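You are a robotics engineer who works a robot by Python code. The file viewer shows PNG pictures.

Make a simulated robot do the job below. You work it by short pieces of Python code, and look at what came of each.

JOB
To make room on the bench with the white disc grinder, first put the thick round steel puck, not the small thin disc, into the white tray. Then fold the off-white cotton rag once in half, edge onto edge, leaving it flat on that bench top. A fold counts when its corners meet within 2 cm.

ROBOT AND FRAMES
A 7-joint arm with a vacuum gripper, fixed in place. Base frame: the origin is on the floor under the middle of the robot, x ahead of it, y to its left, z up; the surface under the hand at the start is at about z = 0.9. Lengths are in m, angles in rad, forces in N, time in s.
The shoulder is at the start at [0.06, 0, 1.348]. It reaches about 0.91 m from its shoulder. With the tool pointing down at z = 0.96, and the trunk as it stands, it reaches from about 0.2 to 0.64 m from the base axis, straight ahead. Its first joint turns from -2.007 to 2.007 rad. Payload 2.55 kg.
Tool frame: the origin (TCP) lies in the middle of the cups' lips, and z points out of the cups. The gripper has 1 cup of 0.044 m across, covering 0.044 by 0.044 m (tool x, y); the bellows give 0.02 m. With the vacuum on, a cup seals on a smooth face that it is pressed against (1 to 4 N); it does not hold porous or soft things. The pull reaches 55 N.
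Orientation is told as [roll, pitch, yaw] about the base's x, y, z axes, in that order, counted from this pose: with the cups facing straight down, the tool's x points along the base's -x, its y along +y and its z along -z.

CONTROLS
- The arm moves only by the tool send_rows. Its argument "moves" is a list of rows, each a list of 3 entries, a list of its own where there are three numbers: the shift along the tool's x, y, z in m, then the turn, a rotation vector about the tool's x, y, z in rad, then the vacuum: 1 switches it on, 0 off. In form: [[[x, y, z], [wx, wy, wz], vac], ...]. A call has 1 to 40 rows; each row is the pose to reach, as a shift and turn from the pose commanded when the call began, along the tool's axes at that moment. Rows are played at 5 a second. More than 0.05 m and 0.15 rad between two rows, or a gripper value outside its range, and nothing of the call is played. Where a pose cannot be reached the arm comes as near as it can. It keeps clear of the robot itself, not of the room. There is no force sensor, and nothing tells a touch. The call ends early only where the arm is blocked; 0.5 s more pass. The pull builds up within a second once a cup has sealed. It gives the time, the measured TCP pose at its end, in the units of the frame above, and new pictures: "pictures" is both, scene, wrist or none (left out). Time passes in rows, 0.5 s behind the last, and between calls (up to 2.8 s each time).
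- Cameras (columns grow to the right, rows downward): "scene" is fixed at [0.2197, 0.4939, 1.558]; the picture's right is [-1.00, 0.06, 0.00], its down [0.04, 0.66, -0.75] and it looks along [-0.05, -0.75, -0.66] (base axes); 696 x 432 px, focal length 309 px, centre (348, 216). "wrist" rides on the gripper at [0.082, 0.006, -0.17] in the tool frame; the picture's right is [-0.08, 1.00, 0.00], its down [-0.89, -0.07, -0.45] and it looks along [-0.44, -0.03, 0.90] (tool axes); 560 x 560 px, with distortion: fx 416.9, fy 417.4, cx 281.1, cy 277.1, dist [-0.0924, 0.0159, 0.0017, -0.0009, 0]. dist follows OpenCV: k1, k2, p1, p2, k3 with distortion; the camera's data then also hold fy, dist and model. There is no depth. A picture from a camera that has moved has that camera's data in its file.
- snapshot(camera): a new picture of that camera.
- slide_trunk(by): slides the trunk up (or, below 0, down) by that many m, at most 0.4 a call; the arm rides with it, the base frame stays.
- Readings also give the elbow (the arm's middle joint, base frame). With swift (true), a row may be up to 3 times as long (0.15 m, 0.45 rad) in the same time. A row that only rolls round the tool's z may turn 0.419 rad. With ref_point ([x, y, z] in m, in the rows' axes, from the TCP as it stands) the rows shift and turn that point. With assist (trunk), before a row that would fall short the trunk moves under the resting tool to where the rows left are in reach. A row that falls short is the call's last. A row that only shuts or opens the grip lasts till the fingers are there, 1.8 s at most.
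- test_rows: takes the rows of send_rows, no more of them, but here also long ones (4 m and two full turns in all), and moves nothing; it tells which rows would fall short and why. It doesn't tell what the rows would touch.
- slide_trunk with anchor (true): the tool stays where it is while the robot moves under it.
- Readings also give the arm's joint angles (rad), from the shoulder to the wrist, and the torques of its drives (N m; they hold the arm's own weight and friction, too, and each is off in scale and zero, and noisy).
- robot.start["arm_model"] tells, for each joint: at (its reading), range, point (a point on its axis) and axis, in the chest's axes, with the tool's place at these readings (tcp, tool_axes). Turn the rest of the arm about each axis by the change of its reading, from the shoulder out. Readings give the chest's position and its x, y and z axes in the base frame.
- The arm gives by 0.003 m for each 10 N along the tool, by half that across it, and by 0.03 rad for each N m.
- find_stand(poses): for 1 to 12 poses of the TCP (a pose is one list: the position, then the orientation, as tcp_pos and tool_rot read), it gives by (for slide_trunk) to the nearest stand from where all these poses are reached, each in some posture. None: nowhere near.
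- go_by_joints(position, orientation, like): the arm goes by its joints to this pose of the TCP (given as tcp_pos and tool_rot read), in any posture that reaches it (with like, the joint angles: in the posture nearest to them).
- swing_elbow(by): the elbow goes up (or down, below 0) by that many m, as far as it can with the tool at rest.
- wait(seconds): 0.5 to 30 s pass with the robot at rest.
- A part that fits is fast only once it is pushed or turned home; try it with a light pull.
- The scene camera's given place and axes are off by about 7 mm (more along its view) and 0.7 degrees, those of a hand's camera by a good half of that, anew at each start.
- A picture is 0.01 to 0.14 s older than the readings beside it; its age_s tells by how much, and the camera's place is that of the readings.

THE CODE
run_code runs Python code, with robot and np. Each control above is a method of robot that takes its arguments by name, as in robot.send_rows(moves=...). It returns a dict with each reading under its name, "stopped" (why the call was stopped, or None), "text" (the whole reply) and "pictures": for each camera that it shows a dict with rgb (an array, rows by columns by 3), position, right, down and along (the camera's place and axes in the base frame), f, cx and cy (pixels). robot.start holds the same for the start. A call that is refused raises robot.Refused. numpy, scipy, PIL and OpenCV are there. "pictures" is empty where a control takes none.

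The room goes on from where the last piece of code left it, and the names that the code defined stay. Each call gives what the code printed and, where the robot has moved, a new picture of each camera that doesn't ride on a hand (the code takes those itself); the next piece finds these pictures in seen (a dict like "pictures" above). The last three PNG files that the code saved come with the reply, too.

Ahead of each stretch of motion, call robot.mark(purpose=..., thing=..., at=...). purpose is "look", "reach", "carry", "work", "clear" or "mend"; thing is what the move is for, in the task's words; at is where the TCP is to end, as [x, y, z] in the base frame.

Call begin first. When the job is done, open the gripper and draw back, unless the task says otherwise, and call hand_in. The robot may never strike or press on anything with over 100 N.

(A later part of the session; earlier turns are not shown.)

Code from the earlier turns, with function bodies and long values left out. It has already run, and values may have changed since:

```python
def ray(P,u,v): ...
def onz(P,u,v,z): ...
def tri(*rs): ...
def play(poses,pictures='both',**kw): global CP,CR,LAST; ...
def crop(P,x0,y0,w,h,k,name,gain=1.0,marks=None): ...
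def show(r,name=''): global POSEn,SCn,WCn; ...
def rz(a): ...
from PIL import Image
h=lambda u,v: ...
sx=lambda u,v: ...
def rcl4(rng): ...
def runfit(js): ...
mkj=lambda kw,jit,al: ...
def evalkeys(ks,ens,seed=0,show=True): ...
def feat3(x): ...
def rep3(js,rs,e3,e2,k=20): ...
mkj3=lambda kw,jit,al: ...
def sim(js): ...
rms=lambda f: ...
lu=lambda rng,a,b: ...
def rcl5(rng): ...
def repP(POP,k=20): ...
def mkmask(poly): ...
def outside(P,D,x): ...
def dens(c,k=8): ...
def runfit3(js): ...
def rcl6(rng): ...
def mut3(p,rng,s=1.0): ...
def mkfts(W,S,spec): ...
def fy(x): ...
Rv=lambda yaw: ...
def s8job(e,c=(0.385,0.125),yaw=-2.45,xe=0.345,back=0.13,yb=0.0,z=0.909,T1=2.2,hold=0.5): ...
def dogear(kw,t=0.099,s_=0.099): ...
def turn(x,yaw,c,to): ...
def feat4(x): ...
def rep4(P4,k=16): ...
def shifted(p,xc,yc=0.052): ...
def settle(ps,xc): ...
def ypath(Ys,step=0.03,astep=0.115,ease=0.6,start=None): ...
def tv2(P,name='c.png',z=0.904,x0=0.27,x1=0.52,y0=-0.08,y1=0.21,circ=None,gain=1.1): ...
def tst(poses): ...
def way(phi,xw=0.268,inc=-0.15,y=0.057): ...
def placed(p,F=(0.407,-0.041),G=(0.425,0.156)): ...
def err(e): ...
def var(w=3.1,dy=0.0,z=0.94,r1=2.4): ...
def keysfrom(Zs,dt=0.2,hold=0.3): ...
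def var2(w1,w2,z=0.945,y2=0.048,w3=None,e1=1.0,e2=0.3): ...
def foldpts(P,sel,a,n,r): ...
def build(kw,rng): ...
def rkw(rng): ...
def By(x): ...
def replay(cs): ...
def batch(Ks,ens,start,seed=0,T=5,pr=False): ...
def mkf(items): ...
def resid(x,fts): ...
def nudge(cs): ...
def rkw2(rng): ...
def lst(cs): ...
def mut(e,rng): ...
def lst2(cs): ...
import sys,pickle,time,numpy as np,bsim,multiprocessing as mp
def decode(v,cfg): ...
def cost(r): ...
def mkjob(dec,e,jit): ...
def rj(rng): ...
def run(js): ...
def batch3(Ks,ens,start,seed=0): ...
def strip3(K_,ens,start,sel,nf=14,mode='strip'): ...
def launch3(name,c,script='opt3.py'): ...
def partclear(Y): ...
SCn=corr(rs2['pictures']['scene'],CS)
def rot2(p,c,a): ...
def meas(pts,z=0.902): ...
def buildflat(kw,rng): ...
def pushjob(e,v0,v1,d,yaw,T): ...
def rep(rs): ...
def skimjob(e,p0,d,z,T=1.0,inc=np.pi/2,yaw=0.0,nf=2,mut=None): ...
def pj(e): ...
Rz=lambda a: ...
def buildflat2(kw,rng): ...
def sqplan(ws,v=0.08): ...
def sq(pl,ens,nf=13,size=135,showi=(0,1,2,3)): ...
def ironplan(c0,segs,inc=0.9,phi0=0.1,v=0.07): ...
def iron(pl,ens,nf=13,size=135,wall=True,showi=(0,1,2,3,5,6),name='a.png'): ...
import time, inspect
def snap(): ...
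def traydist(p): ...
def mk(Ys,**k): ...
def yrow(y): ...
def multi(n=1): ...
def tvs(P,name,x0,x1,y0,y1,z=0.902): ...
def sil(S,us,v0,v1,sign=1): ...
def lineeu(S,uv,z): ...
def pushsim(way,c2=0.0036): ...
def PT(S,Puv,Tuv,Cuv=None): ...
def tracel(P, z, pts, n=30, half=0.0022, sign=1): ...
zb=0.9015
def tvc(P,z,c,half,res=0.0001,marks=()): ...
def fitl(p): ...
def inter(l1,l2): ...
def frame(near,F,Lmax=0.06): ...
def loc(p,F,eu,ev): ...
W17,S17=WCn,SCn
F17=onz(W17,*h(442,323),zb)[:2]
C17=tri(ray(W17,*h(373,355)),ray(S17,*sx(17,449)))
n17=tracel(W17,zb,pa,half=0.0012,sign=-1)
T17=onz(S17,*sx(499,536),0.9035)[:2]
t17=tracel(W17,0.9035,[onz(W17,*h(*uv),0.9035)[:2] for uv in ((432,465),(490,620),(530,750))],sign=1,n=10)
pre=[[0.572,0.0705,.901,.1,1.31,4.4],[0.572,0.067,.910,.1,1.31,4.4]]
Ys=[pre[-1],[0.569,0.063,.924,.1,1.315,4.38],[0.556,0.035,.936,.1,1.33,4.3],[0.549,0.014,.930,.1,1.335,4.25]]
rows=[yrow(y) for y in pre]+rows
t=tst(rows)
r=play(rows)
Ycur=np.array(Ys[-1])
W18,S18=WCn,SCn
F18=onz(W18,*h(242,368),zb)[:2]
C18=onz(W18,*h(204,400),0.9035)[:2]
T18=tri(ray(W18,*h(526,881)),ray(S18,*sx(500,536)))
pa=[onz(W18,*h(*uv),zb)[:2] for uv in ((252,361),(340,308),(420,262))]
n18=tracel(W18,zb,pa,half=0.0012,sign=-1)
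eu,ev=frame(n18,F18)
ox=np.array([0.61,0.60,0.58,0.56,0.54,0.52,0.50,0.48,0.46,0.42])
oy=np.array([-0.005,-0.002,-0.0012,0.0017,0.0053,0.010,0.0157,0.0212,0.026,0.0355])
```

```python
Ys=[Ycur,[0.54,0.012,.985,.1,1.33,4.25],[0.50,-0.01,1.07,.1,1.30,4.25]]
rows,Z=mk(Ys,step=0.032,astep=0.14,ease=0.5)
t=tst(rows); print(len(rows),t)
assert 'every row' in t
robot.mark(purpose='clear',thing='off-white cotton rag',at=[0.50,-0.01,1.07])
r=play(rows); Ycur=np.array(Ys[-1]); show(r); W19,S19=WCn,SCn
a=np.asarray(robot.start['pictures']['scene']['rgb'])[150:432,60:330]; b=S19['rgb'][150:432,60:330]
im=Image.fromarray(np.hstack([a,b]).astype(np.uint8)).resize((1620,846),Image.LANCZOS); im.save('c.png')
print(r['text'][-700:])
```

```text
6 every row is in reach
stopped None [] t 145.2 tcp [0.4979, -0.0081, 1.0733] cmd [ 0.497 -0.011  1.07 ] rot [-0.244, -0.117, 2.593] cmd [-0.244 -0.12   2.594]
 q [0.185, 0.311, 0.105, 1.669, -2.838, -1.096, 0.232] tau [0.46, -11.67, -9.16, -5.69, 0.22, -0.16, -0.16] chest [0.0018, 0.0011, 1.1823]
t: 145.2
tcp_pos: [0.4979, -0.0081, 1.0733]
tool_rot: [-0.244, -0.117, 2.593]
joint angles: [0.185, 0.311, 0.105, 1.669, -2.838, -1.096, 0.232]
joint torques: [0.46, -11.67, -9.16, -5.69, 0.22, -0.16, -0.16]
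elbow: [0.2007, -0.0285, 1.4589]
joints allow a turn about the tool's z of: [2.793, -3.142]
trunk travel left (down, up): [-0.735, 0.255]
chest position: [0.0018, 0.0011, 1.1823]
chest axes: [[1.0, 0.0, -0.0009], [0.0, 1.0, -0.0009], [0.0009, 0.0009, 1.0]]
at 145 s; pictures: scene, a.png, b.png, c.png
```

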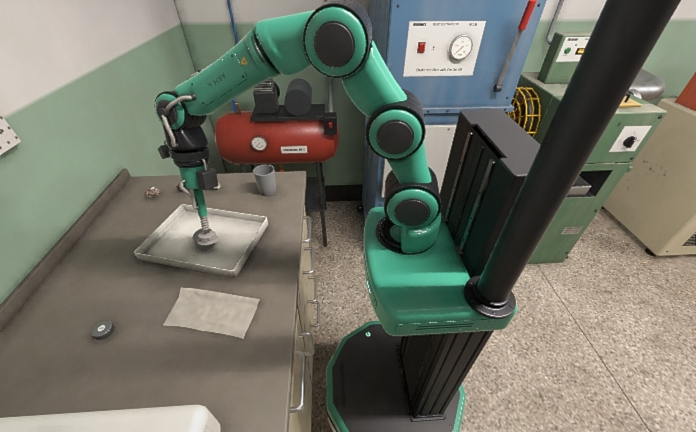

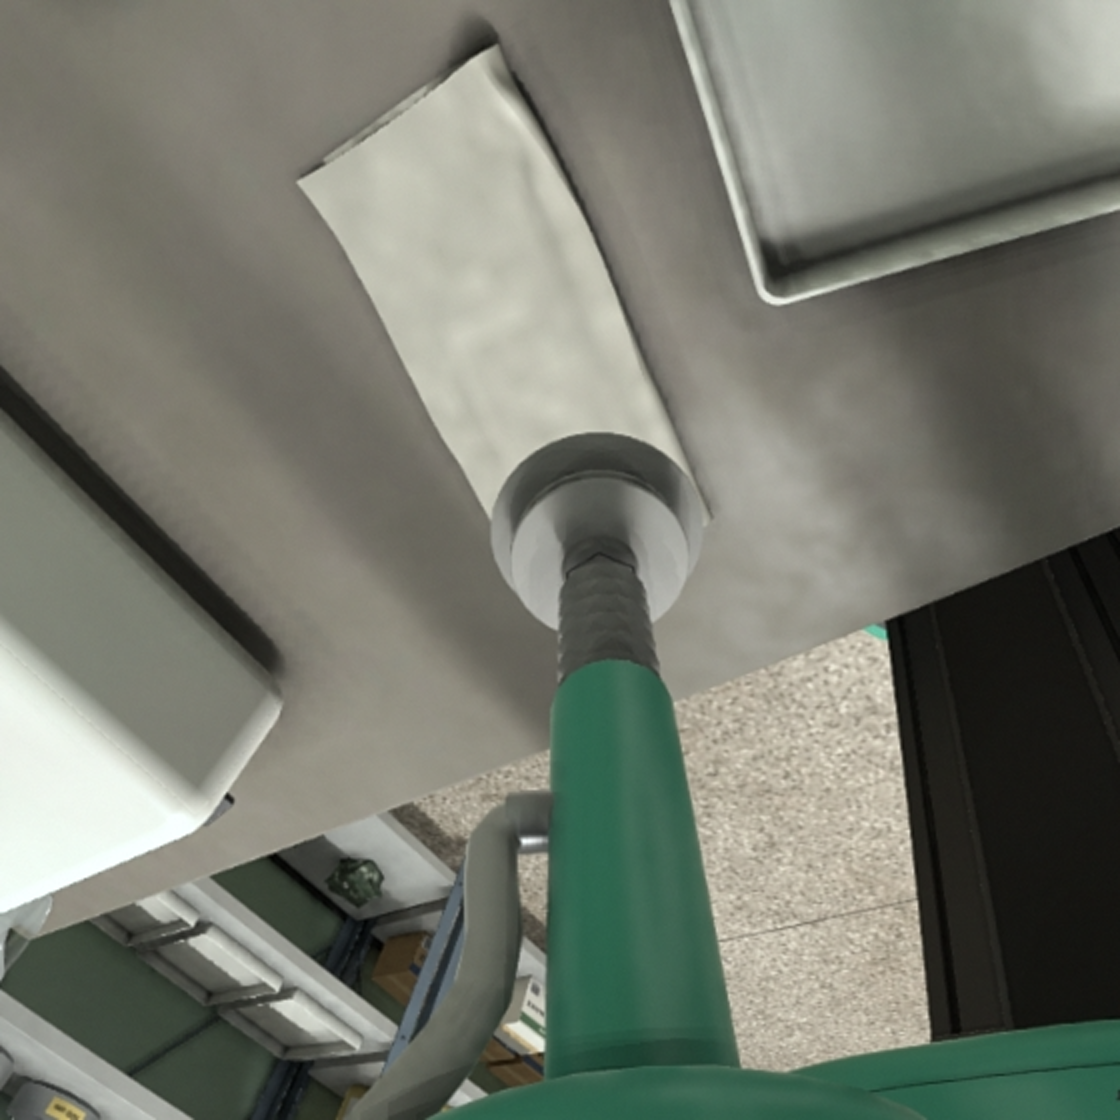

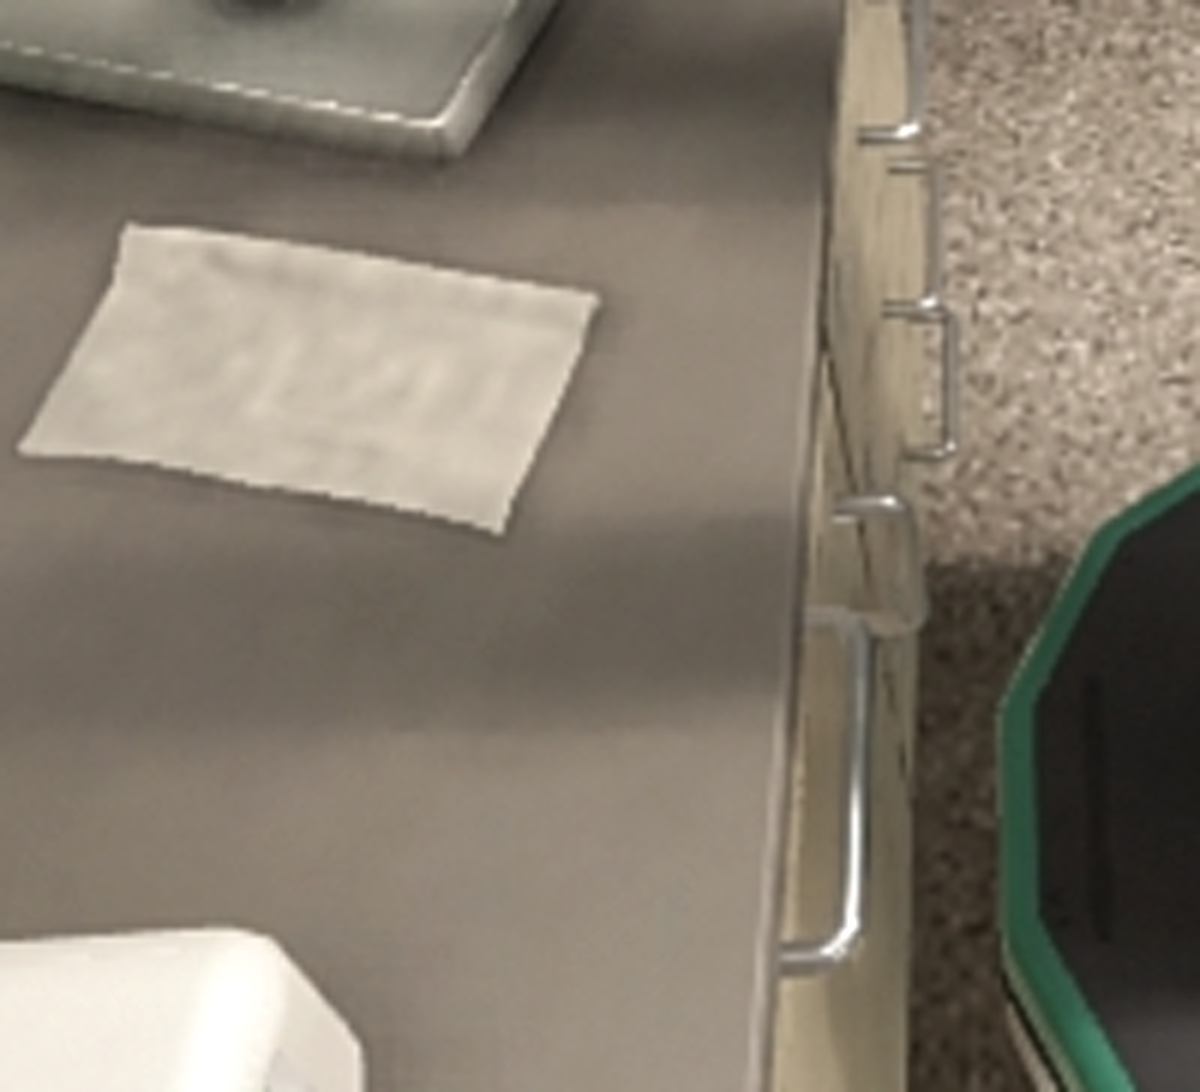

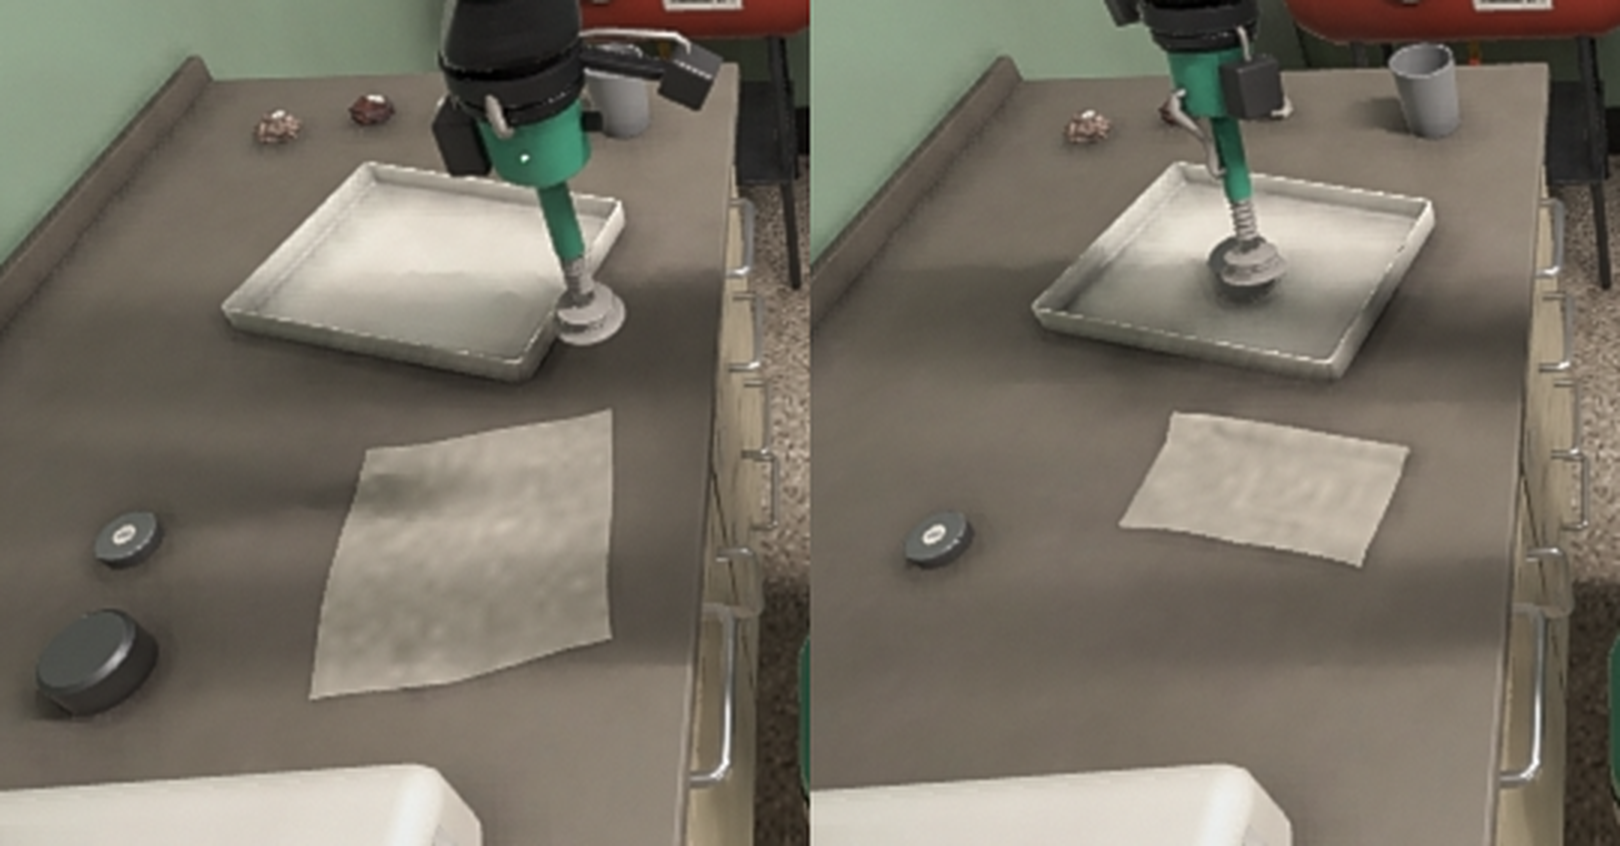

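Request:
hand_in()

```text
Handed in.
```

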